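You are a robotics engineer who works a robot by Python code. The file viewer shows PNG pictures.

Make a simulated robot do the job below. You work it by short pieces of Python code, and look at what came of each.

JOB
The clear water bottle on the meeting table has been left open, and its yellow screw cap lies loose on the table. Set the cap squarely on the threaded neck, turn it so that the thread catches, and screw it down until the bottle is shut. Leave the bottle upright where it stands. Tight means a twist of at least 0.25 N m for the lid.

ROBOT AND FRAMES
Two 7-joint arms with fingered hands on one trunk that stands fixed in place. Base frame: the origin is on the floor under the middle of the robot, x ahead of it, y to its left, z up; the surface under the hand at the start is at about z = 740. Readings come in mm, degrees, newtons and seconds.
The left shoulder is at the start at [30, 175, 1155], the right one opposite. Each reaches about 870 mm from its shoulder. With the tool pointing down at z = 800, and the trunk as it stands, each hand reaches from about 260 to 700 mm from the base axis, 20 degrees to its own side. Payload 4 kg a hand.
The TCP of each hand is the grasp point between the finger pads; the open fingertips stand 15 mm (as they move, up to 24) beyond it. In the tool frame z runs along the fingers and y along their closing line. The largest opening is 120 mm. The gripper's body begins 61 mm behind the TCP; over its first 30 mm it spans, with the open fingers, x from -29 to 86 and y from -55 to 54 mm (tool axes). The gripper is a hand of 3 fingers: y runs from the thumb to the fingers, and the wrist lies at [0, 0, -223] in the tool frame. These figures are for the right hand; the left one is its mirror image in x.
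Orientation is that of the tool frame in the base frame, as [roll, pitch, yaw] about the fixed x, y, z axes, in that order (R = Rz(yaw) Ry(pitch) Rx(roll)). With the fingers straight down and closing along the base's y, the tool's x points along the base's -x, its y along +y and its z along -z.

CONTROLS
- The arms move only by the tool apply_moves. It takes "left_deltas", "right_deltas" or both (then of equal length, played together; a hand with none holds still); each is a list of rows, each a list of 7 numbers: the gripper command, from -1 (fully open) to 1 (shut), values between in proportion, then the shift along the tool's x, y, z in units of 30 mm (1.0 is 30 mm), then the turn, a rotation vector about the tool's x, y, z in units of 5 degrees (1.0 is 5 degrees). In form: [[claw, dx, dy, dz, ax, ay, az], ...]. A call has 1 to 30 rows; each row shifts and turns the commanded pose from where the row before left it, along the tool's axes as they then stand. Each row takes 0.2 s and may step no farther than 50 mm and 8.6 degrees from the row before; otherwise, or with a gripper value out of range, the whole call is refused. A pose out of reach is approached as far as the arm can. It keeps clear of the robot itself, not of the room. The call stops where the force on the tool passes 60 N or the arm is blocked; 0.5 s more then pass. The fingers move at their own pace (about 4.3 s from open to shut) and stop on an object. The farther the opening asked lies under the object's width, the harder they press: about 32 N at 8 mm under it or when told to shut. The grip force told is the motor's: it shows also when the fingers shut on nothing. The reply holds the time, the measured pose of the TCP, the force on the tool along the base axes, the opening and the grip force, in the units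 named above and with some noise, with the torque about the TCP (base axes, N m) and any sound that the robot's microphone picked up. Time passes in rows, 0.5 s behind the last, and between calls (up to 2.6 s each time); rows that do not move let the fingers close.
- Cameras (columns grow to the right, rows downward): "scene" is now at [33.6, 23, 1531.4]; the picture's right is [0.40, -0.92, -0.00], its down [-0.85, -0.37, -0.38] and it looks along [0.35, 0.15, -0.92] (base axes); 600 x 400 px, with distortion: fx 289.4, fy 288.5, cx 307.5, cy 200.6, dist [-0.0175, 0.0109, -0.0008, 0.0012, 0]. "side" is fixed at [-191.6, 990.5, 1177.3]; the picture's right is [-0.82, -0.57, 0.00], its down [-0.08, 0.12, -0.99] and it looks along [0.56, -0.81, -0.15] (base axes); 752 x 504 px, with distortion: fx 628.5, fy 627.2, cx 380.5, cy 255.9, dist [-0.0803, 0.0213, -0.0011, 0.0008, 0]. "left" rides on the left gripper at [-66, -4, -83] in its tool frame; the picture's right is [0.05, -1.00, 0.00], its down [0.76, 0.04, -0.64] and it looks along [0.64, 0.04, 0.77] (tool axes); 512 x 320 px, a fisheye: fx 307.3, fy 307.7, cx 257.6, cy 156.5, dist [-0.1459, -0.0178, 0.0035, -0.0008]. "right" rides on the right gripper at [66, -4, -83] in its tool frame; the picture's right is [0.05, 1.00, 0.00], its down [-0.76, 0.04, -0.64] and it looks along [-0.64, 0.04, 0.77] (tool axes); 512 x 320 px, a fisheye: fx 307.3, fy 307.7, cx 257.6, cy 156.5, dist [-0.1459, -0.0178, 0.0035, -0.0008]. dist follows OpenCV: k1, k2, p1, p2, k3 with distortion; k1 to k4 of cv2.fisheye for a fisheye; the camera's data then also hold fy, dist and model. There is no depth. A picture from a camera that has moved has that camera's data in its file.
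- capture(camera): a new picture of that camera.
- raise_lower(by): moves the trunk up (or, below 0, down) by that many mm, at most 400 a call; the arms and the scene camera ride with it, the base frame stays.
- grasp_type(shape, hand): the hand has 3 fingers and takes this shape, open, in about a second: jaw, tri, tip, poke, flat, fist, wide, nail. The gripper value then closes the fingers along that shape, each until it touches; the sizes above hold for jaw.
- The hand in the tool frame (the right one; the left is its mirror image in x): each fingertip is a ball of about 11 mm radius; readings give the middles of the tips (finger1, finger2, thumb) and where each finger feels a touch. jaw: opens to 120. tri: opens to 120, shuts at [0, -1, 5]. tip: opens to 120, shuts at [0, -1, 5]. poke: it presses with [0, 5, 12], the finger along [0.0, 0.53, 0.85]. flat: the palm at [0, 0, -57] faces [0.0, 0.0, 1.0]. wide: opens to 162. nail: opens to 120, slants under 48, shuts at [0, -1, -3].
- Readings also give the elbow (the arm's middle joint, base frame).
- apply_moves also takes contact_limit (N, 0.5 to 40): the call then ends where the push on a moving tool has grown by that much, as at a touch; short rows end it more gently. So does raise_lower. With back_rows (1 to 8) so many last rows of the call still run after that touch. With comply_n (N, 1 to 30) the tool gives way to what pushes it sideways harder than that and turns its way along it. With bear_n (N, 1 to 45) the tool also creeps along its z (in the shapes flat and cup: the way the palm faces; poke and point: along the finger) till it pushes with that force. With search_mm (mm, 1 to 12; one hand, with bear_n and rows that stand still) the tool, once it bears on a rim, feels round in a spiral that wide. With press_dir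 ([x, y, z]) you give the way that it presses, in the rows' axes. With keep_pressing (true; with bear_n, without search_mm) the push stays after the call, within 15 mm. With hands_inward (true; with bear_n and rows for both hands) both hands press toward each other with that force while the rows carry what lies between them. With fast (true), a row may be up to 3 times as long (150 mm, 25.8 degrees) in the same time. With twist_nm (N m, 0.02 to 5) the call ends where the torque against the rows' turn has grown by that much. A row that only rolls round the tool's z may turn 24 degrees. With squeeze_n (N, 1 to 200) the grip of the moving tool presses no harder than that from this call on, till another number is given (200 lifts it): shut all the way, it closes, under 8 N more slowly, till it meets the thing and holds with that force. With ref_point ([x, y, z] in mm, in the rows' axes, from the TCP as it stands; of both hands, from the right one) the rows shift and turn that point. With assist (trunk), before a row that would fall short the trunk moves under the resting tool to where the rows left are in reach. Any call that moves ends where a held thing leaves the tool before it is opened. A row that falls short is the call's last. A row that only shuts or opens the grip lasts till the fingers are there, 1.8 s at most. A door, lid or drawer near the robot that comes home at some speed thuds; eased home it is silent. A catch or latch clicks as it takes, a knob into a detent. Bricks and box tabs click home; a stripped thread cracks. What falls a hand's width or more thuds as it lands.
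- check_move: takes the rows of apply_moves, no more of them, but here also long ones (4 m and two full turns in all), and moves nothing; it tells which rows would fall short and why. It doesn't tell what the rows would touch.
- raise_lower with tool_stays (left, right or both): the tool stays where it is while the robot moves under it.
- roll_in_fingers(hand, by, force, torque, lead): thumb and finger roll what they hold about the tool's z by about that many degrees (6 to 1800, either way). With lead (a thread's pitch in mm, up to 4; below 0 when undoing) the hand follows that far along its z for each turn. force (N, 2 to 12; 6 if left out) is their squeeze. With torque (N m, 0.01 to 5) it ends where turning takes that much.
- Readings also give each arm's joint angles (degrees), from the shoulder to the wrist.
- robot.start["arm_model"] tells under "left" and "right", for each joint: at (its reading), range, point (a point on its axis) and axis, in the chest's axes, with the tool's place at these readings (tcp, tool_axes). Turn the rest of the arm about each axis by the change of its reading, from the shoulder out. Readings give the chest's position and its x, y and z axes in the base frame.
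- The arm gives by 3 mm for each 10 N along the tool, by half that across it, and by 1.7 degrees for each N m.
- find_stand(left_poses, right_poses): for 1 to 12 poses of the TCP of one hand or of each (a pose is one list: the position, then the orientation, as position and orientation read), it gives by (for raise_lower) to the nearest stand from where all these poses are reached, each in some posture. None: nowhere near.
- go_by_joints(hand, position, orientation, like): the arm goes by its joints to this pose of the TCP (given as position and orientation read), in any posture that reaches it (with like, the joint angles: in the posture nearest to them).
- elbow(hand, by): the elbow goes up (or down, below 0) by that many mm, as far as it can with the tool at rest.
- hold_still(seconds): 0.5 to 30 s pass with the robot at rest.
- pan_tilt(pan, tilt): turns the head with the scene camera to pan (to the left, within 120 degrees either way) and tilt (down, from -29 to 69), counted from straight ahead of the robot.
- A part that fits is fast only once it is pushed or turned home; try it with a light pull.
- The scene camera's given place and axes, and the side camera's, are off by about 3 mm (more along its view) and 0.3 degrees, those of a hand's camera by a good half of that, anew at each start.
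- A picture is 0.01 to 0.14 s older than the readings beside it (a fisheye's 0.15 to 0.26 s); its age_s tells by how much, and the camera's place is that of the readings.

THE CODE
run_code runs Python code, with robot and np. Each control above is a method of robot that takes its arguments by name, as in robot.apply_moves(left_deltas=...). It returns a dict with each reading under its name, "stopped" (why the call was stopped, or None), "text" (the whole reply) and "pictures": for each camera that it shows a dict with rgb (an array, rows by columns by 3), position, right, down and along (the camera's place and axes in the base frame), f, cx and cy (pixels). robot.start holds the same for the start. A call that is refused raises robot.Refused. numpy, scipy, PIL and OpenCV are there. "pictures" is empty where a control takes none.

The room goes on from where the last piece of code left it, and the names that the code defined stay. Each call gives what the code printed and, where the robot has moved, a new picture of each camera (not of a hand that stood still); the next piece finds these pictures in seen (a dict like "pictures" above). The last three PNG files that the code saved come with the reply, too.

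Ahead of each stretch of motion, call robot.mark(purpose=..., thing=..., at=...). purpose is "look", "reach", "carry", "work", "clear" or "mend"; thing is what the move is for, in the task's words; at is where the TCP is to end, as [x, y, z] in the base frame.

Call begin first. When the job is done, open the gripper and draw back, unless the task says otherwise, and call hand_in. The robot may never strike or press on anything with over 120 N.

Request:
begin()

```text
The code runs in /workdir/runs/start0.
time_s: 0.0
left_position: [558.4, 268.6, 1184.2]
left_orientation: [180.0, 0.0, 180.0]
left_ft_force: [-0.2, -0.4, -0.8]
left_torque: [0.0, 0.01, 0.05]
left_width: 120.0
left_gripper_force: 0.1
left_shape: jaw
left_fingertips: [[-15.4, 70.5, 4.6], [14.7, 70.7, 5.4], [0.4, -71.9, 2.9]]
left_joint angles: [-6.7, 35.2, -12.7, 58.9, -12.7, 85.4, 87.2]
left_elbow: [251.9, 242.3, 1397.2]
right_position: [533.3, -202.5, 1175.4]
right_orientation: [180.0, -0.1, 179.9]
right_ft_force: [-0.7, -0.3, 0.5]
right_torque: [-0.01, 0.0, 0.0]
right_width: 119.9
right_gripper_force: 0.0
right_shape: jaw
right_fingertips: [[15.0, 70.1, 4.8], [-15.1, 70.2, 5.6], [-0.4, -71.7, 3.3]]
right_joint angles: [1.6, 30.6, 13.0, 72.4, -26.6, 82.2, -75.4]
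right_elbow: [231.9, -265.3, 1407.5]
trunk travel left (down, up): [-217.0, 323.0]
chest position: [0.3, -0.7, 1156.0]
chest axes: [[1.0, -0.0004, -0.0004], [0.0004, 1.0, 0.0], [0.0004, 0.0, 1.0]]
head pan, tilt: [23.4, 67.4]
at 0 s; pictures: scene, right, left, side
```

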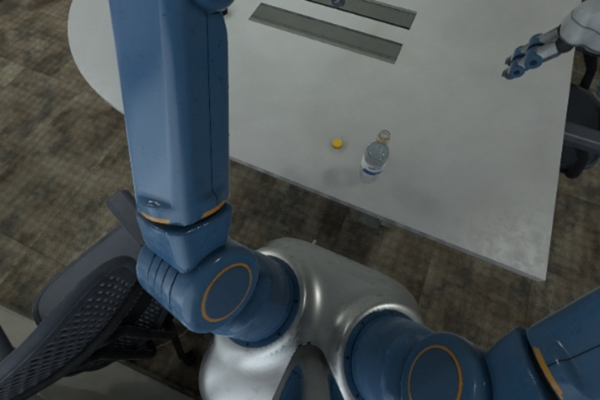

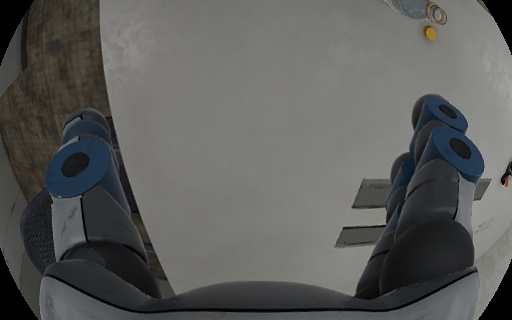

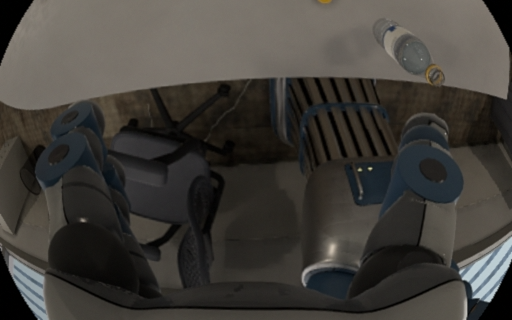

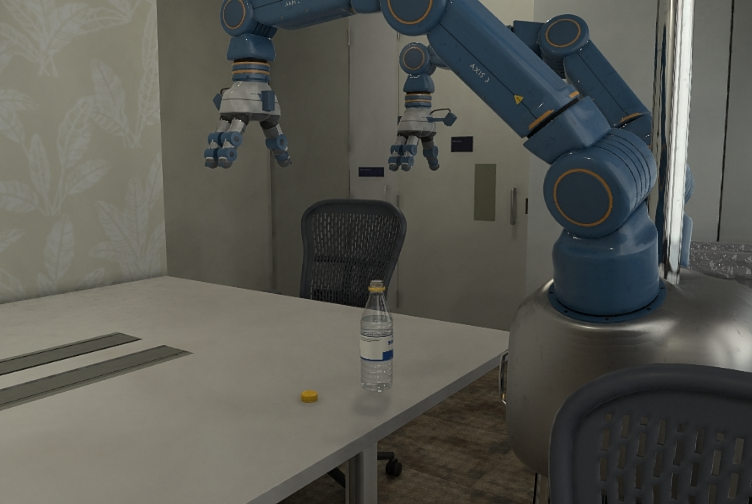

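```python
import cv2, json
from PIL import Image
S=robot.start
print(S.keys())
P=S['pictures']
for k,v in P.items():
    print(k,{a:(b if a!='rgb' else b.shape) for a,b in v.items()})
print(S['arm_model'])
def crop(p,box,s,name):
    im=Image.fromarray(np.asarray(p['rgb']).astype(np.uint8)).crop(box)
    im=im.resize((im.width*s,im.height*s),Image.BICUBIC); im.save(name)
crop(P['scene'],(320,115,410,190),10,'a.png')
crop(P['side'],(285,270,415,415),7,'b.png')
crop(P['right'],(380,0,470,60),10,'c.png')
```

```text
dict_keys(['stopped', 'text', 'time_s', 'left_position', 'left_orientation', 'left_ft_force', 'left_torque', 'left_width', 'left_gripper_force', 'left_shape', 'left_fingertips', 'left_joint angles', 'left_elbow', 'right_position', 'right_orientation', 'right_ft_force', 'right_torque', 'right_width', 'right_gripper_force', 'right_shape', 'right_fingertips', 'right_joint angles', 'right_elbow', 'trunk travel left (down, up)', 'chest position', 'chest axes', 'head pan, tilt', 'pictures', 'arm_model'])
scene {'position': array([  33.6,   23. , 1531.4]), 'right': array([ 3.974e-01, -9.176e-01, -2.000e-04]), 'down': array([-0.8475, -0.367 , -0.3836]), 'along': array([ 0.3519,  0.1526, -0.9235]), 'f': 289.4, 'cx': 307.5, 'cy': 200.6, 'fy': 288.5, 'dist': array([-0.0175,  0.0109, -0.0008,  0.0012,  0.    ]), 'model': 'radial', 'age_s': 0.025, 'rgb': (400, 600, 3)}
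right {'position': array([ 466.5, -206.7, 1257.5]), 'right': array([-0.052 ,  0.9987,  0.0012]), 'down': array([0.7638, 0.039 , 0.6443]), 'along': array([ 0.6434,  0.0344, -0.7648]), 'f': 307.3, 'cx': 257.6, 'cy': 156.5, 'fy': 307.7, 'dist': array([-0.1459, -0.0178,  0.0035, -0.0008]), 'model': 'fisheye', 'age_s': 0.197, 'rgb': (320, 512, 3)}
left {'position': array([ 626. ,  263.8, 1267.4]), 'right': array([-5.230e-02, -9.986e-01,  8.000e-04]), 'down': array([-0.7641,  0.0405,  0.6438]), 'along': array([-0.643 ,  0.033 , -0.7652]), 'f': 307.3, 'cx': 257.6, 'cy': 156.5, 'fy': 307.7, 'dist': array([-0.1459, -0.0178,  0.0035, -0.0008]), 'model': 'fisheye', 'age_s': 0.235, 'rgb': (320, 512, 3)}
side {'position': array([-191.6,  990.5, 1177.3]), 'right': array([-0.822 , -0.5696,  0.    ]), 'down': array([-0.0842,  0.1216, -0.989 ]), 'along': array([ 0.5633, -0.8129, -0.1479]), 'f': 628.5, 'cx': 380.5, 'cy': 255.9, 'fy': 627.2, 'dist': array([-0.0803,  0.0213, -0.0011,  0.0008,  0.    ]), 'model': 'radial', 'age_s': 0.027, 'rgb': (504, 752, 3)}
{'left': {'at': [-6.68, 35.23, -12.73, 58.87, -12.75, 85.36, 87.18], 'range': [[-129.0, 129.0], [-84.0, 118.0], [-147.0, 147.0], [2.0, 147.0], [-164.0, 164.0], [-115.0, 115.0], [-172.0, 172.0]], 'point': [[29.6, 120.1, -150.1], [29.5, 175.0, 0.2], [86.7, 196.7, 79.1], [249.5, 244.6, 242.7], [349.8, 257.4, 269.8], [557.7, 267.6, 253.0], [557.8, 267.6, 183.0]], 'axis': [[-0.0004, 0.3429, 0.9394], [0.1164, 0.933, -0.3405], [-0.5726, -0.2171, -0.7906], [-0.0653, 0.9733, -0.22], [-0.9956, -0.0486, 0.0805], [-0.0488, 0.9988, 0.0], [-0.0004, 0.0, 1.0]], 'slides': [False, False, False, False, False, False, False], 'tcp': [557.8, 267.6, 30.4], 'tool_axes': [[-1.0, 0.0004, -0.0004], [0.0004, 1.0, 0.0], [0.0004, 0.0, -1.0]]}, 'right': {'at': [1.57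, 30.62, 13.01, 72.4, -26.6, 82.22, -75.36], 'range': [[-129.0, 129.0], [-84.0, 118.0], [-147.0, 147.0], [2.0, 147.0], [-164.0, 164.0], [-115.0, 115.0], [-172.0, 172.0]], 'point': [[29.6, -120.2, -150.1], [29.5, -175.0, 0.2], [80.3, -205.8, 80.5], [229.2, -264.6, 253.4], [331.7, -254.5, 272.1], [532.0, -202.3, 243.9], [532.1, -202.3, 173.9]], 'axis': [[0.0004, 0.3429, -0.9394], [0.0272, 0.939, 0.3428], [0.5088, -0.3082, 0.8038], [-0.1672, 0.8806, 0.4434], [0.9588, 0.25, -0.1349], [-0.2523, 0.9676, -0.0002], [0.0005, -0.0001, -1.0]], 'slides': [False, False, False, False, False, False, False], 'tcp': [532.2, -202.3, 21.3], 'tool_axes': [[-1.0, 0.0005, -0.0005], [0.0005, 1.0, -0.0001], [0.0005, -0.0001, -1.0]]}}
at 0 s; pictures: a.png, b.png, c.png
```

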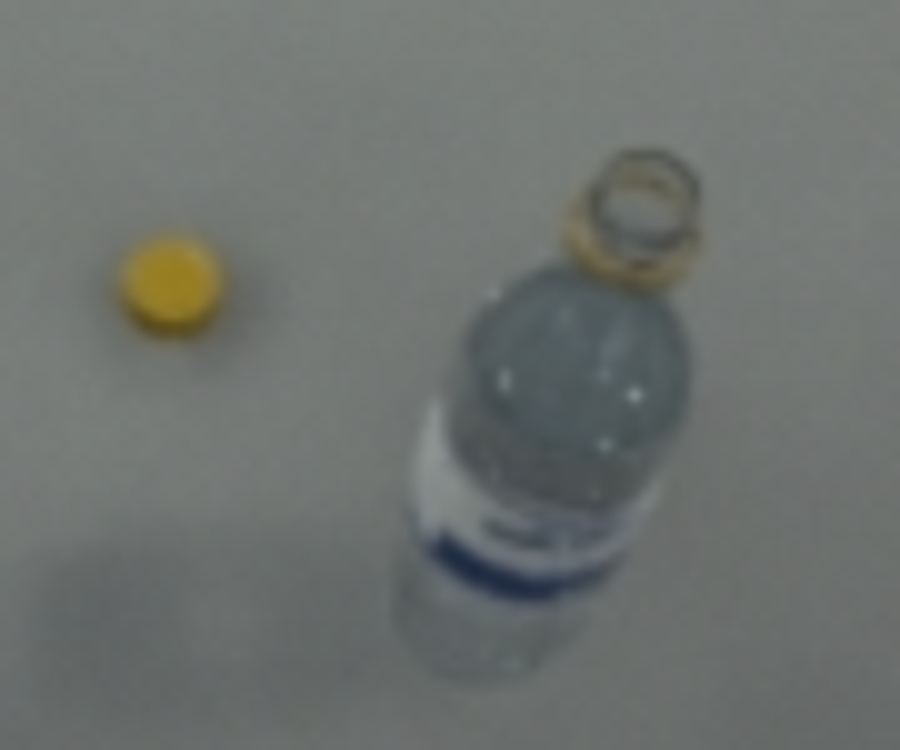

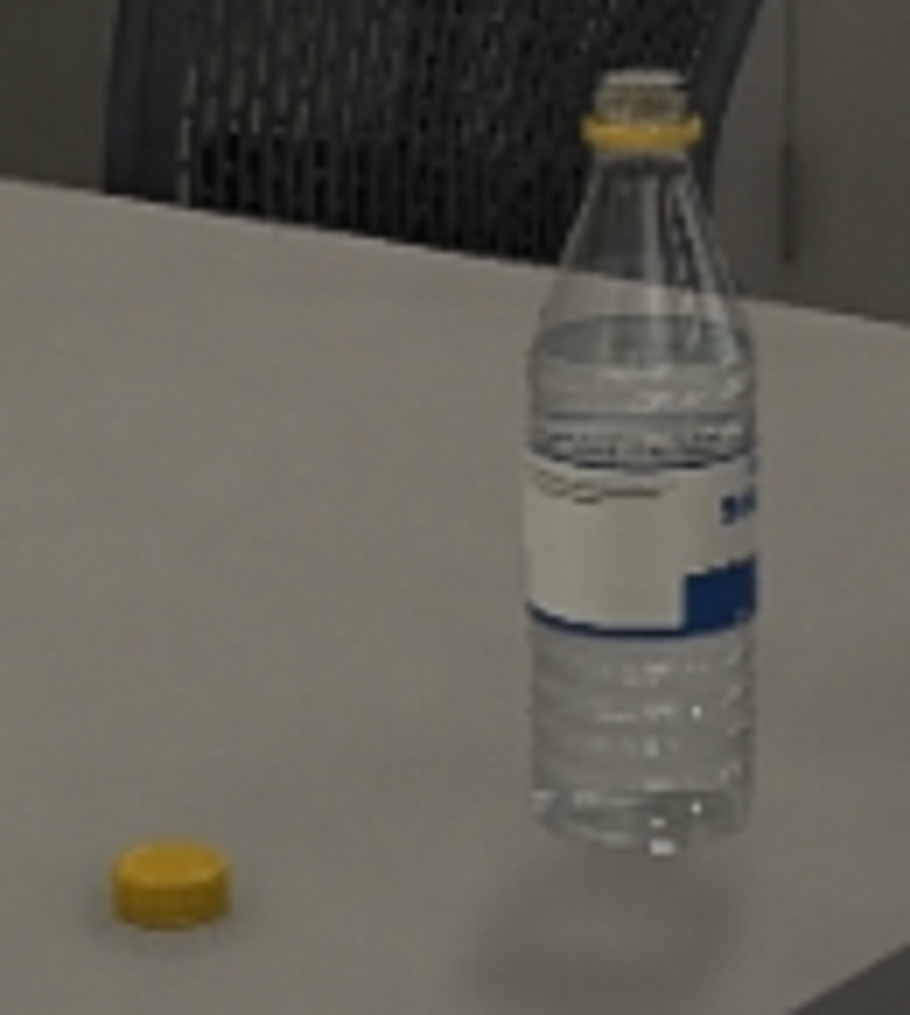

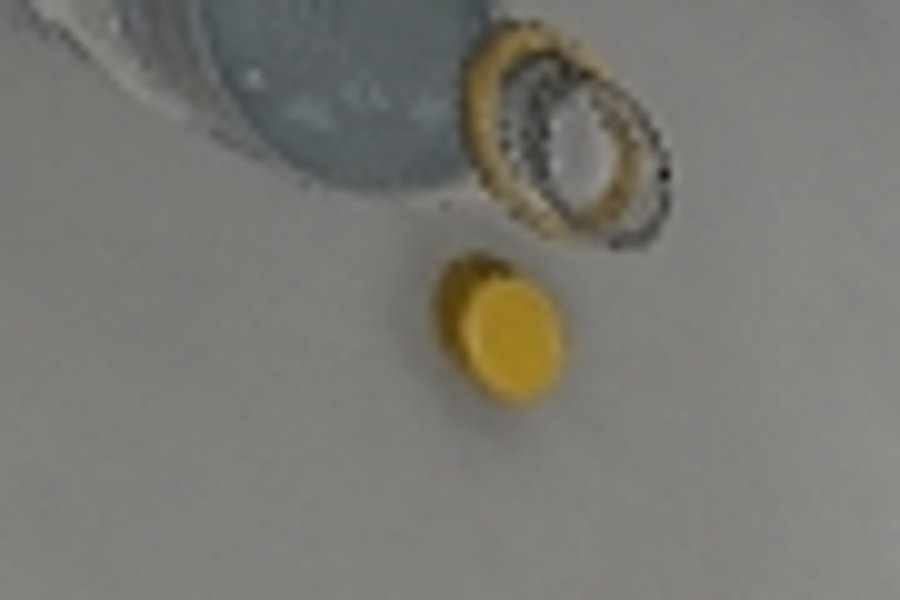

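```python
from scipy.spatial.transform import Rotation as Rot
from scipy.optimize import least_squares
def K(p): return np.array([[p['f'],0,p['cx']],[0,p['fy'],p['cy']],[0,0,1.]])
def CR(p): return np.array([p['right'],p['down'],p['along']],float)
def ray(p,u,v):
    pt=np.array([[[u,v]]],float)
    if p['model']=='fisheye': n=cv2.fisheye.undistortPoints(pt,K(p),np.array(p['dist'],float))[0,0]
    else: n=cv2.undistortPoints(pt,K(p),np.array(p['dist'],float))[0,0]
    d=CR(p).T@np.array([n[0],n[1],1]); return np.array(p['position'],float),d/np.linalg.norm(d)
def proj(p,X):
    X=np.atleast_2d(np.array(X,float)); c=(X-p['position'])@CR(p).T
    if p['model']=='fisheye': o=cv2.fisheye.projectPoints(c.reshape(-1,1,3),np.zeros(3),np.zeros(3),K(p),np.array(p['dist'],float))[0]
    else: o=cv2.projectPoints(c.reshape(-1,1,3),np.zeros(3),np.zeros(3),K(p),np.array(p['dist'],float))[0]
    return o.reshape(-1,2)
def tri(rs):
    A=np.zeros((3,3));b=np.zeros(3)
    for o,d in rs:
        M=np.eye(3)-np.outer(d,d);A+=M;b+=M@o
    X=np.linalg.solve(A,b)
    return X,[round(float(np.linalg.norm(np.cross(X-o,d))),1) for o,d in rs]
def onz(p,u,v,z):
    o,d=ray(p,u,v); return o+d*(z-o[2])/d[2]
def un(box,s,x,y): return box[0]+(x+.5)/s-.5, box[1]+(y+.5)/s-.5
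crop(P['left'],(360,5,460,95),10,'c.png')
crop(P['left'],(305,0,345,20),15,'d.png')
cs=[ray(P['scene'],*un((320,115),10,172,277)),ray(P['side'],*un((285,270),7,171,862)),ray(P['right'],*un((380,0),10,514,339))]
print(tri(cs),tri(cs[:2]))
ns=[ray(P['scene'],*un((320,115),10,645,198)),ray(P['side'],*un((285,270),7,643,78)),ray(P['right'],*un((380,0),10,600,160))]
print(tri(ns),tri(ns[:2]))
```

```text
(array([551.82442899, 148.44980232, 752.07127321]), [2.1, 2.0, 2.3]) (array([554.79146014, 147.2097818 , 750.25106176]), [0.8, 0.8])
(array([486.87781761,  20.28227281, 951.4700663 ]), [1.5, 2.8, 1.8]) (array([488.86014495,  19.59895155, 950.65992333]), [1.9, 1.9])
at 0 s; pictures: c.png, d.png
```

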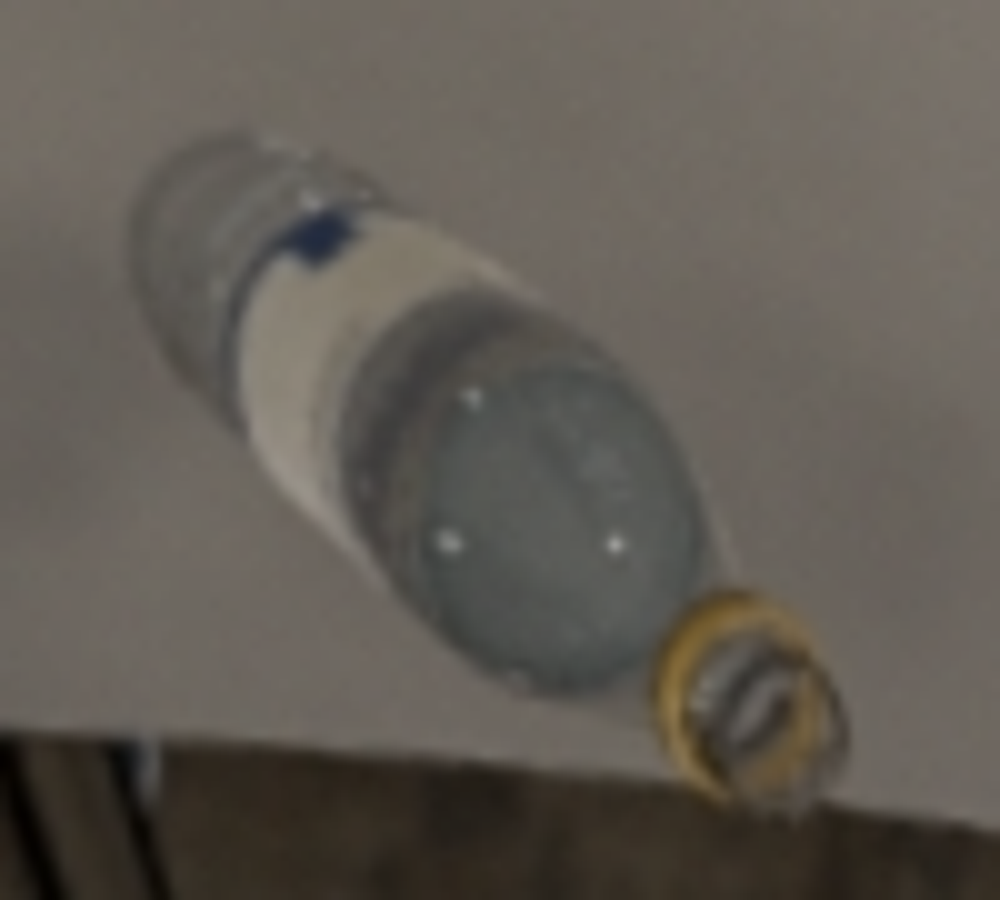

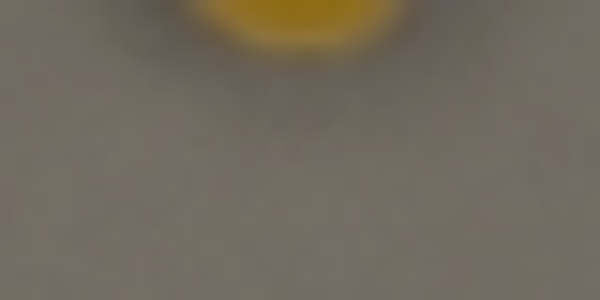

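```python
def circ(c,r,n=72):
    t=np.linspace(0,2*np.pi,n); return np.c_[c[0]+r*np.cos(t),c[1]+r*np.sin(t),np.full(n,c[2])]
def over(p,box,s,curves,name=None,gain=1.0):
    im=np.clip(np.asarray(p['rgb']).astype(float)*gain,0,255).astype(np.uint8)[box[1]:box[3],box[0]:box[2]]
    im=cv2.resize(im,None,fx=s,fy=s,interpolation=cv2.INTER_CUBIC)
    for C in curves:
        uv=(proj(p,C)-np.array(box[:2])+.5)*s-.5
        for q in uv: cv2.circle(im,(int(round(q[0])),int(round(q[1]))),1,(255,0,0),-1)
    if name: Image.fromarray(im).save(name)
    return im
def avg(cam,n=8):
    ps=[robot.capture(camera=cam)['pictures'][cam] for i in range(n)]
    p=dict(ps[-1]); p['rgb']=np.mean([np.asarray(q['rgb'],float) for q in ps],0)
    for k in ['position','right','down','along']: p[k]=np.mean([q[k] for q in ps],0)
    return p
A0={c:avg(c,6) for c in ['scene','side','left','right']}
B=[487,20]
cur=[circ([*B,951],13),circ([*B,936],16),circ([*B,848],31),circ([*B,800],31),circ([*B,742],30),circ([552,148.4,752],15.7),circ([552,148.4,739],15.7)]
over(A0['side'],(285,270,415,415),7,cur,'a.png',1.4)
over(A0['scene'],(320,115,410,190),10,cur,'b.png',1.4)
over(A0['left'],(305,0,460,95),7,cur,'c.png',1.4)
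for uv in [(230,158),(545,280),(575,55)]: print(onz(P['scene'],*uv,740))
print(robot.capture(camera='side')['text'])
```

```text
[371.94601203 436.80037997 740.        ]
[ 375.05110367 -519.06274901  740.        ]
[1278.40425205 -531.52538817  740.        ]
taken
at 0 s; pictures: a.png, b.png, c.png
```

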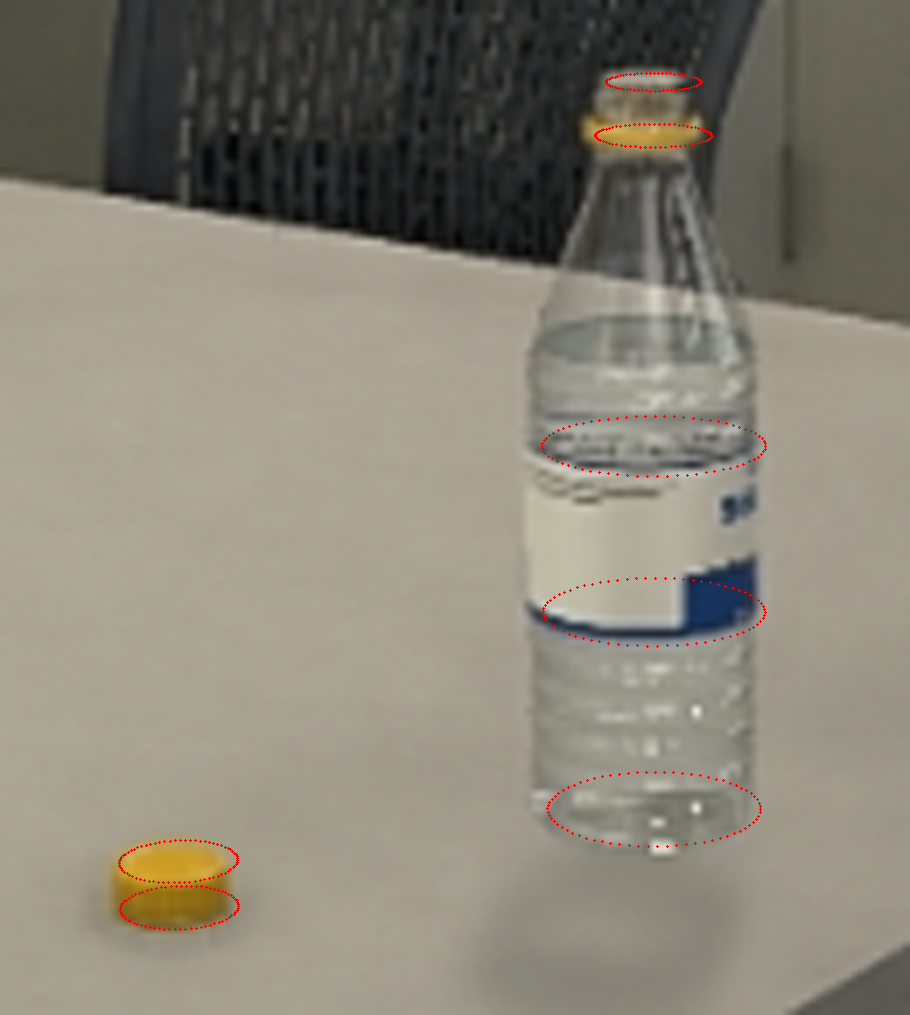

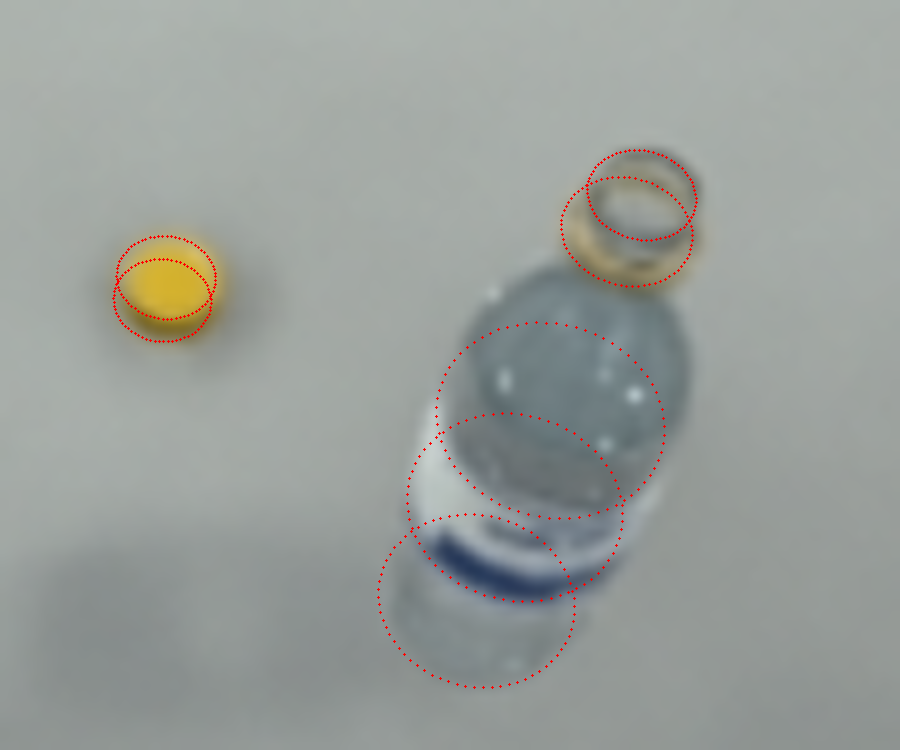

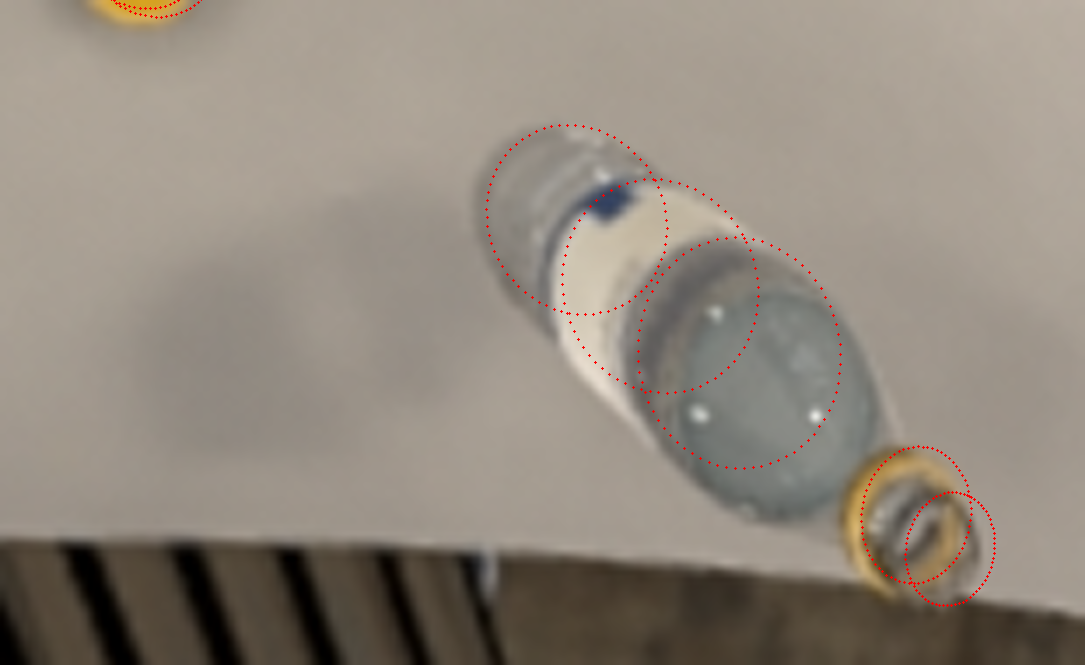

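```python
AM=S['arm_model']
def Rm(o): return Rot.from_euler('xyz',o,degrees=True).as_matrix()
def rpy(R): return Rot.from_matrix(R).as_euler('xyz',degrees=True)
def fk(h,q,st=S):
    m=AM[h];T=np.eye(4);pts=[]
    for i in range(7):
        a=np.array(m['axis'][i]);p=np.array(m['point'][i])
        pts.append(T[:3,:3]@p+T[:3,3])
        R=Rot.from_rotvec(a/np.linalg.norm(a)*np.radians(q[i]-m['at'][i])).as_matrix()
        Ti=np.eye(4);Ti[:3,:3]=R;Ti[:3,3]=p-R@p;T=T@Ti
    c=np.array(st['chest position'])
    return T[:3,:3]@m['tcp']+T[:3,3]+c, T[:3,:3]@np.array(m['tool_axes']).T, np.array(pts)+c
def ik(h,p,R,q0,st=S):
    lo,hi=np.array(AM[h]['range']).T
    def f(q):
        a,b,_=fk(h,q,st); return np.r_[a-p,Rot.from_matrix(b@R.T).as_rotvec()*300,(q-q0)*0.02]
    return least_squares(f,np.clip(q0,lo+.1,hi-.1),bounds=(lo,hi)).x
def Rdown(a): return Rot.from_euler('z',a,degrees=True).as_matrix()@np.diag([-1.,1,-1])
def Rside(az,tilt):
    a,t=np.radians([az,tilt]); z=np.array([np.cos(a)*np.cos(t),np.sin(a)*np.cos(t),-np.sin(t)])
    x=np.array([np.cos(a)*np.sin(t),np.sin(a)*np.sin(t),np.cos(t)]); return np.c_[x,np.cross(z,x),z]
def pose(st,h): return np.array(st[h+'_position'],float),Rm(st[h+'_orientation'])
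def ease(n):
    v=np.minimum(1,np.minimum(np.arange(1,n+1),np.arange(n,0,-1))/3.); return np.cumsum(v)/v.sum()
def path(p0,R0,p1,R1,n,via=None):
    rv=Rot.from_matrix(R0.T@R1).as_rotvec();out=[];p1=np.array(p1,float)
    for s in ease(n):
        p=p0+(p1-p0)*s if via is None else (1-s)**2*p0+2*s*(1-s)*np.array(via)+s*s*p1
        out.append((p,R0@Rot.from_rotvec(rv*s).as_matrix()))
    return out
def rows(p0,R0,ps,g):
    out=[];g=np.broadcast_to(g,(len(ps),))
    for (p,R),gi in zip(ps,g):
        out.append([float(gi),*map(float,R0.T@(p-p0)/30),*map(float,np.degrees(Rot.from_matrix(R0.T@R).as_rotvec())/5)]);p0,R0=p,R
    return out
def sim(h,ps,st):
    q=np.array(st[h+'_joint angles'],float)
    for p,R in ps: q=ik(h,p,R,q,st)
    return q
np.set_printoptions(precision=1,suppress=True,linewidth=150)
pl,Rl=pose(S,'left');pr,Rr=pose(S,'right')
for a in [30,45,60]:
    ps=path(pl,Rl,[552,149,762],Rdown(a),15); q=sim('left',ps,S); print(a,q)
    ps+=path(*ps[-1],[487,21,965],Rdown(a),10); q=sim('left',ps,S); print(a,q,fk('left',q)[2][3])
for az,t in [(45,0),(60,0),(75,0),(60,10)]:
    R=Rside(az,t);g=np.array([487,21,826.])
    ps=path(pr,Rr,g-R[:,2]*100,R,22);q=sim('right',ps,S);print(az,t,q)
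    ps+=path(*ps[-1],g,R,6);q=sim('right',ps,S);print(az,t,q,fk('right',q)[2][[3,5]])
    print(robot.check_move(right_deltas=rows(pr,Rr,ps,-1))['text'], np.degrees(Rot.from_matrix(Rr.T@R).magnitude()))
```

```text
30 [ -7.3  73.6 -18.3  75.5  -4.8  32.5 125.9]
30 [-34.   49.4 -21.7  95.7  -3.9  43.7 141.5] [ 264.6  106.1 1384.9]
45 [ -8.8  74.1 -20.7  75.5  -0.4  32.4 138. ]
45 [-36.3  50.1 -25.   95.7  -0.1  43.6 153.6] [ 261.5   96.9 1385.1]
60 [-10.2  74.6 -23.   75.5   4.   32.5 150.1]
60 [-38.5  50.9 -28.2  95.7   3.7  43.7 165.7] [ 258.3   87.6 1384.9]
45 0 [  86.4  105.9   41.9  115.5   65.2   18.5 -118.6]
45 0 [  74.2  118.    51.5  104.9   81.5   11.9 -134.5] [[ 134.  -364.3  900. ]
 [ 329.6 -136.4  826.1]]
every row is in reach
right fingertips at the last pose, as now bent (base frame): [[540.0, -25.0, 841.0], [540.0, -25.0, 811.0], [438.0, 74.0, 826.0]] 148.5042709332962
60 0 [ 63.9  88.3  31.9 104.1  57.5  39.5 -92.2]
60 0 [ 54.8  98.3  39.5  97.1  63.6  30.6 -96.3] [[ 235.9 -387.1  998.6]
 [ 375.7 -171.8  826.1]]
every row is in reach
right fingertips at the last pose, as now bent (base frame): [[550.0, -9.0, 842.0], [550.0, -9.0, 812.0], [426.0, 60.0, 827.0]] 138.48707436968039
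75 0 [ 49.8  84.3  24.7  87.7  45.8  56.2 -71.2]
75 0 [ 42.   91.5  30.1  85.7  50.7  46.5 -73.8] [[ 288.6 -358.  1047.3]
 [ 429.4 -194.   826.1]]
every row is in reach
right fingertips at the last pose, as now bent (base frame): [[555.0, 8.0, 842.0], [556.0, 8.0, 812.0], [418.0, 43.0, 827.0]] 128.89669189850315
60 10 [ 67.3  84.1  39.3 113.3  59.6  21.7 -92.2]
60 10 [ 59.3  98.7  46.9 103.4  63.4  11.3 -97.7] [[ 218.8 -400.1  995.1]
 [ 377.4 -168.8  864.7]]
every row is in reach
right fingertips at the last pose, as now bent (base frame): [[551.0, -7.0, 841.0], [549.0, -12.0, 811.0], [426.0, 60.0, 826.0]] 134.8513277951377
at 0 s; pictures: scene, side
```

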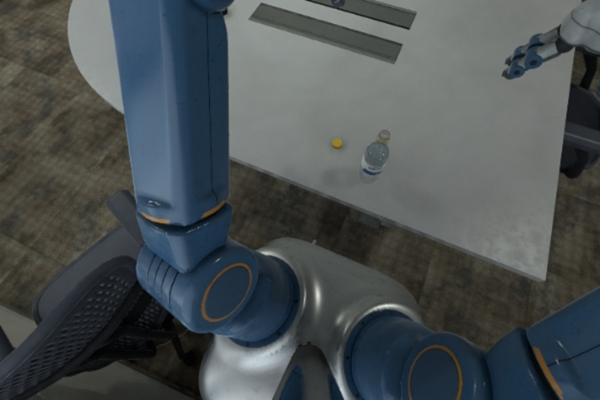

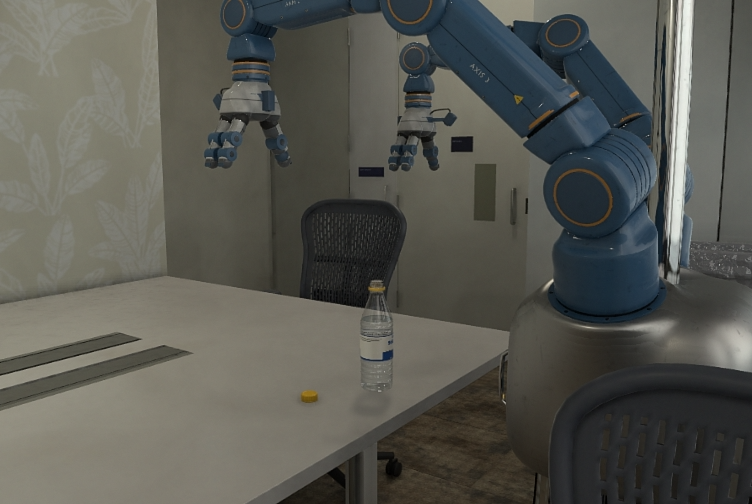

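```python
def handpts(h):
    g=np.array([[x,y,z] for x in(-32,0,32) for y in np.linspace(-84,84,9) for z in np.linspace(-109,20,7)]+[[x,y,z] for x in(-45,0,50,100) for y in(-55,0,55) for z in(-61,-100,-150)]+[[x,y,z] for x in(-55,55) for y in(-55,55) for z in(-180,-223,-270)],float)
    if h=='left': g[:,0]*=-1
    return g
def clear(h,ps,B=(487,21)):
    m=1e9;zm=1e9
    for p,R in ps:
        W=handpts(h)@R.T+p; d=np.hypot(np.maximum(np.hypot(W[:,0]-B[0],W[:,1]-B[1])-32,0),np.maximum(W[:,2]-952,0)); m=min(m,d.min());zm=min(zm,W[:,2].min())
    return round(m,1),round(zm,1)
def G(w): return 1-2*w/120
RR=Rside(75,0);gB=np.array([487,21,826.]);RL=Rdown(50)
pR=gB-RR[:,2]*85; pL=np.array([552,149.5,815])
psr=path(pr,Rr,pR,RR,20,via=gB-RR[:,2]*200+[0,0,20]); psl=path(pl,Rl,pL,RL,20,via=[556,175,960])
print(clear('right',psr),clear('left',psl))
rl,rr=rows(pl,Rl,psl,G(54)),rows(pr,Rr,psr,-1)
c=robot.check_move(left_deltas=rl,right_deltas=rr);print(c['text'])
if min(clear('right',psr)[0],clear('left',psl)[0])>20 and 'every row' in c['text']:
    robot.mark(purpose='reach',thing='yellow screw cap (left hand) and water bottle (right hand)',at=pL.tolist())
    st=robot.apply_moves(left_deltas=rl,right_deltas=rr);print(st['text'])
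```

```text
(np.float64(33.0), np.float64(771.0)) (np.float64(64.7), np.float64(795.0))
every row is in reach
left fingertips at the last pose, as now bent (base frame): [[507.0, 206.0, 811.0], [488.0, 183.0, 811.0], [607.0, 102.0, 813.0]]
right fingertips at the last pose, as now bent (base frame): [[534.0, -74.0, 842.0], [534.0, -75.0, 812.0], [396.0, -40.0, 826.0]]
time_s: 4.5
left_position: [553.0, 149.1, 815.1]
left_orientation: [179.9, -0.1, -130.0]
left_ft_force: [0.0, 0.2, -1.4]
left_torque: [0.01, -0.01, 0.0]
left_width: 53.9
left_gripper_force: 0.0
left_shape: jaw
left_fingertips: [[-15.4, 38.4, 4.9], [14.9, 38.2, 5.9], [-0.3, -38.2, 2.7]]
left_joint angles: [-12.0, 66.7, -21.8, 80.3, -0.1, 35.8, 142.9]
left_elbow: [347.1, 159.9, 1269.9]
right_position: [465.4, -62.4, 825.6]
right_orientation: [89.7, -89.8, 165.0]
right_ft_force: [-0.7, 0.7, 0.8]
right_torque: [-0.02, 0.0, 0.0]
right_width: 119.9
right_gripper_force: 0.1
right_shape: jaw
right_fingertips: [[15.0, 70.1, 4.8], [-15.1, 70.2, 5.6], [-0.4, -71.7, 3.3]]
right_joint angles: [50.8, 86.0, 27.8, 87.9, 43.4, 53.1, -70.0]
right_elbow: [252.3, -404.9, 1062.1]
left joints allow a turn about the tool's z of: [350.0, -60.0]
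right joints allow a turn about the tool's z of: [250.0, -160.0]
trunk travel left (down, up): [-217.0, 323.0]
chest position: [0.3, -0.7, 1155.7]
chest axes: [[1.0, -0.0003, -0.0004], [0.0003, 1.0, 0.0], [0.0004, 0.0, 1.0]]
head pan, tilt: [23.4, 67.4]
at 5 s; pictures: scene, right, left, side
```

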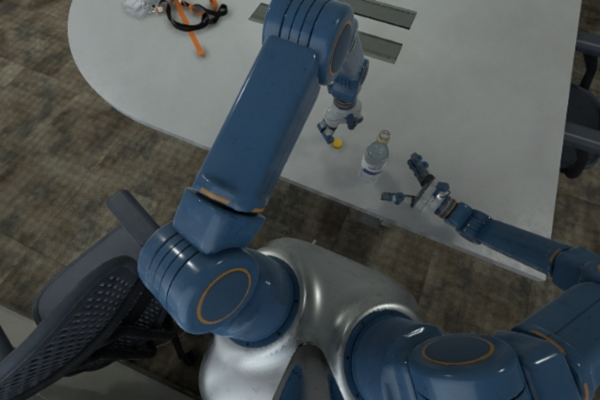

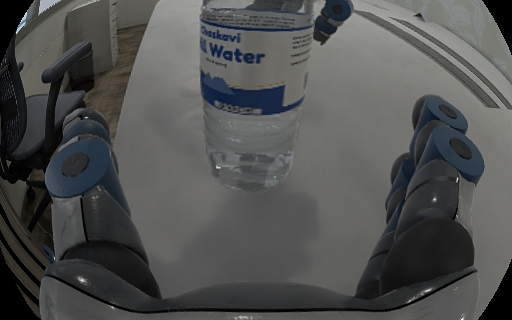

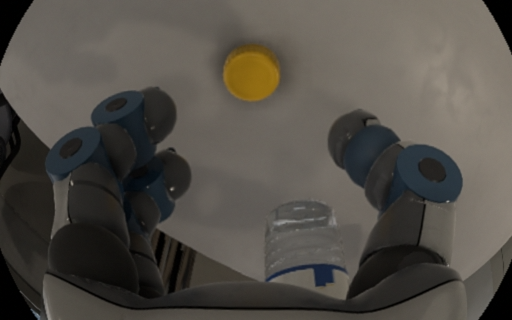

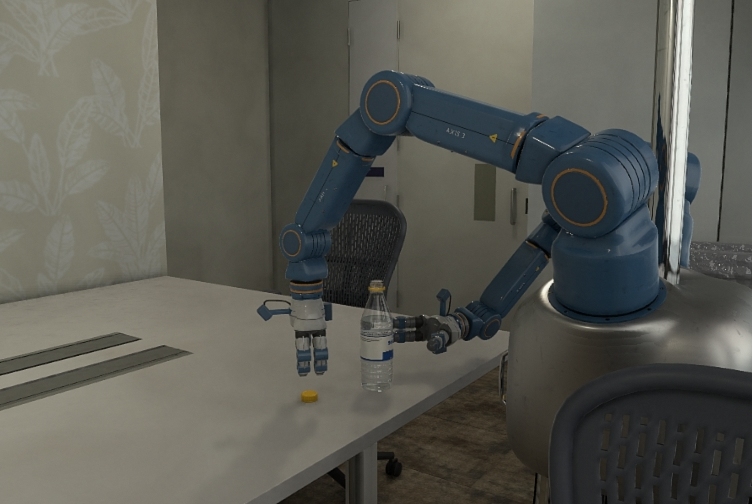

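```python
A1={c:avg(c,6) for c in ['scene','side','left','right']}
cur=[circ([*B,951],13),circ([*B,936],16),circ([*B,848],32),circ([*B,800],32),circ([*B,742],30),circ([552,148.4,752],15.7),circ([552,148.4,739],15.7)]
over(A1['left'],(205,30,300,115),10,cur,'a.png',1.6)
over(A1['right'],(170,0,350,200),5,cur,'b.png',1.6)
over(A1['side'],(280,330,350,415),12,cur+[circ(np.array(st['left_position'])+Rm(st['left_orientation'])@np.array(t),11) for t in st['left_fingertips']],'c.png',1.4)
print(A1['left']['position'],A1['right']['position'])
```

```text
[597.8 197.7 897.3] [ 440.5 -142.3  891.6]
at 5 s; pictures: a.png, b.png, c.png
```

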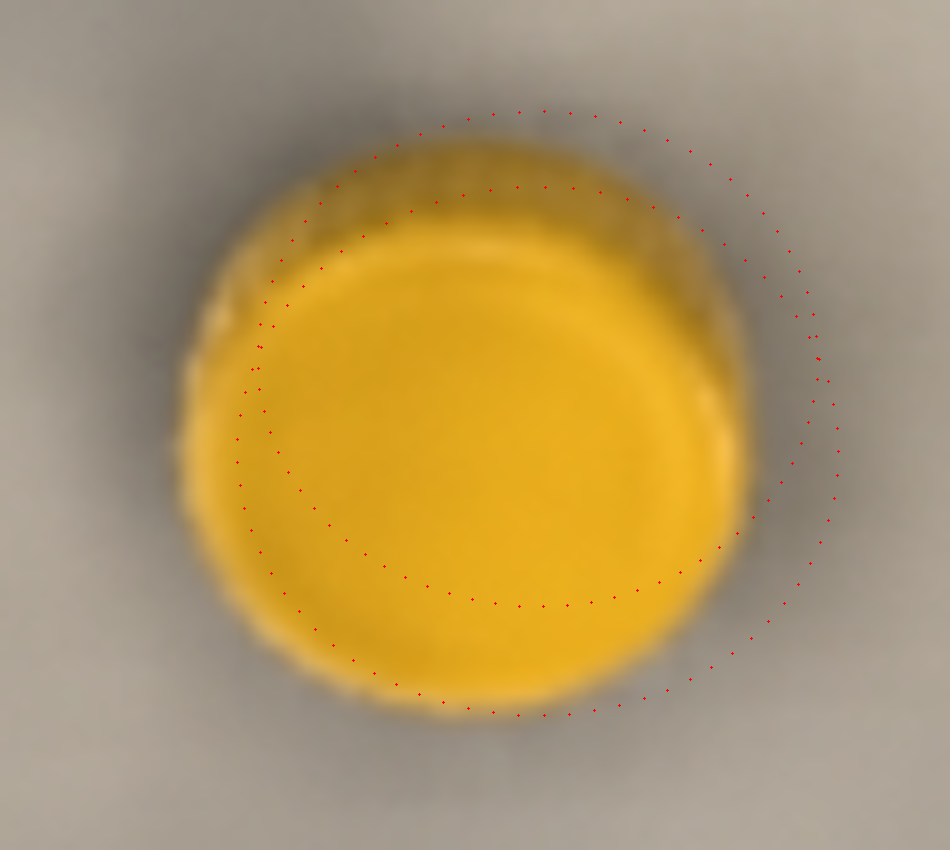

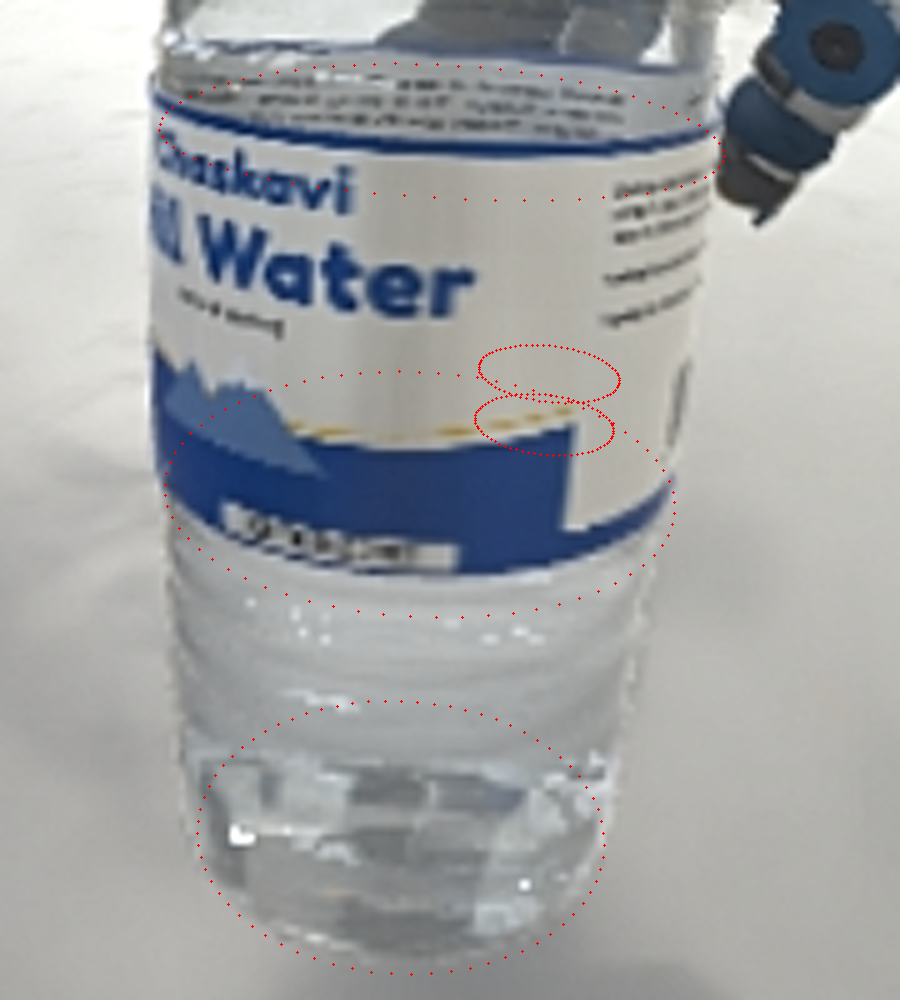

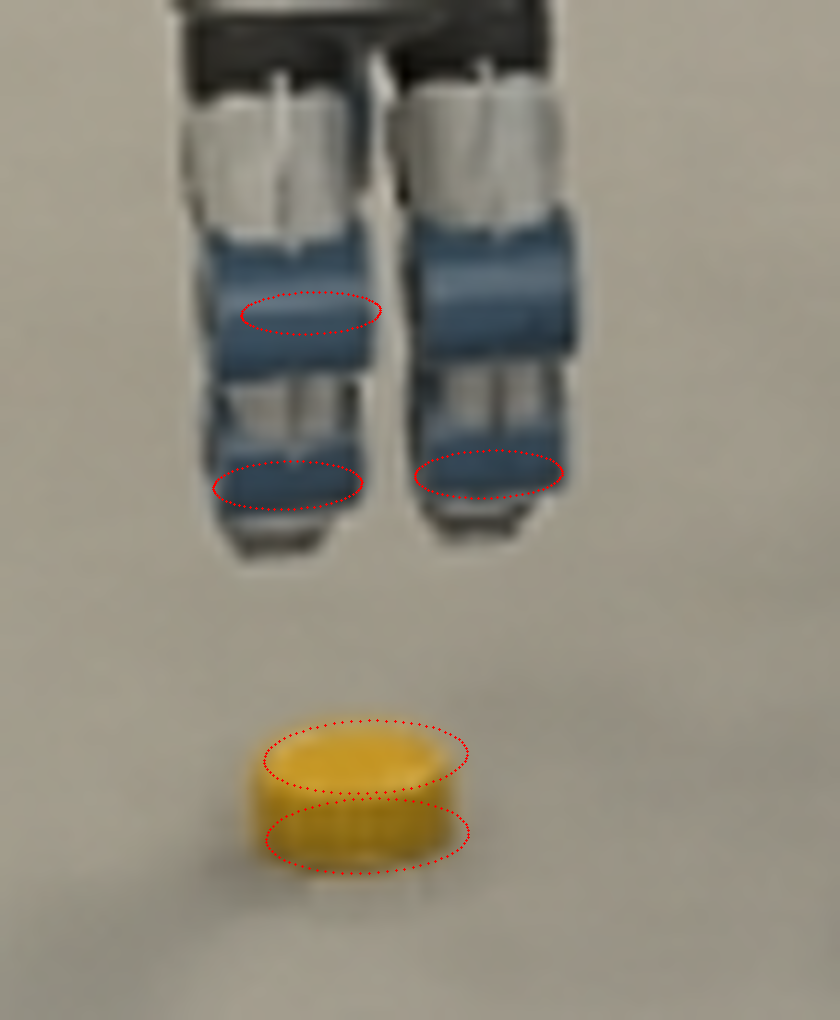

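```python
def yel(p,box,s=8):
    im=np.asarray(p['rgb'],float)[box[1]:box[3],box[0]:box[2]]
    y=(im[...,0]+im[...,1])/2-im[...,2]
    return cv2.resize(y,None,fx=s,fy=s,interpolation=cv2.INTER_CUBIC)
def ycont(p,box,th,s=8):
    m=(yel(p,box,s)>th).astype(np.uint8)
    c=max(cv2.findContours(m,cv2.RETR_EXTERNAL,cv2.CHAIN_APPROX_NONE)[0],key=cv2.contourArea)[:,0]
    return (c+.5)/s-.5+np.array(box[:2])
def sdist(p,curves,pts):
    h=cv2.convexHull(np.vstack([proj(p,C) for C in curves]).astype(np.float32)*20)
    return np.array([cv2.pointPolygonTest(h,(float(a*20),float(b*20)),True) for a,b in pts])/20
def capm(x,y,z0,r,h=12.5): return [circ([x,y,z0],r),circ([x,y,z0+h-1],r),circ([x,y,z0+h],r-1)]
ct=ycont(A1['left'],(205,30,300,115),42)[::15]
for z0 in(736,740,744):
    f=least_squares(lambda v:sdist(A1['left'],capm(v[0],v[1],z0,v[2],v[3]),ct),[549,150,15,12.5],diff_step=1e-4,x_scale=1);print(z0,f.x,np.std(f.fun))
def ball(p,c,r):
    d=c-p['position'];d/=np.linalg.norm(d);a=np.cross(d,[.3,.2,1]);a/=np.linalg.norm(a);b=np.cross(d,a);t=np.linspace(0,2*np.pi,60)[:,None]
    return c+r*(a*np.cos(t)+b*np.sin(t))
def tips(st,h):
    p,R=pose(st,h);return [p+R@np.array(t) for t in st[h+'_fingertips']]
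over(A1['left'],(80,70,420,220),4,[ball(A1['left'],t,11) for t in tips(st,'left')],'a.png',2)
over(A1['right'],(40,70,490,220),3,[ball(A1['right'],t,11) for t in tips(st,'right')],'b.png',2)
B=[486,22]
over(A1['left'],(250,190,370,300),8,[circ([*B,z],32) for z in(750,775,804)]+[circ([*B,740],25)],'c.png',2)
```

```text
736 [547.1 148.9  15.5  11.7] 0.2336874676294574
740 [548.3 150.1  15.1  11.4] 0.23368680193960006
744 [549.6 151.3  14.7  11.1] 0.23368737420637933
at 5 s; pictures: a.png, b.png, c.png
```

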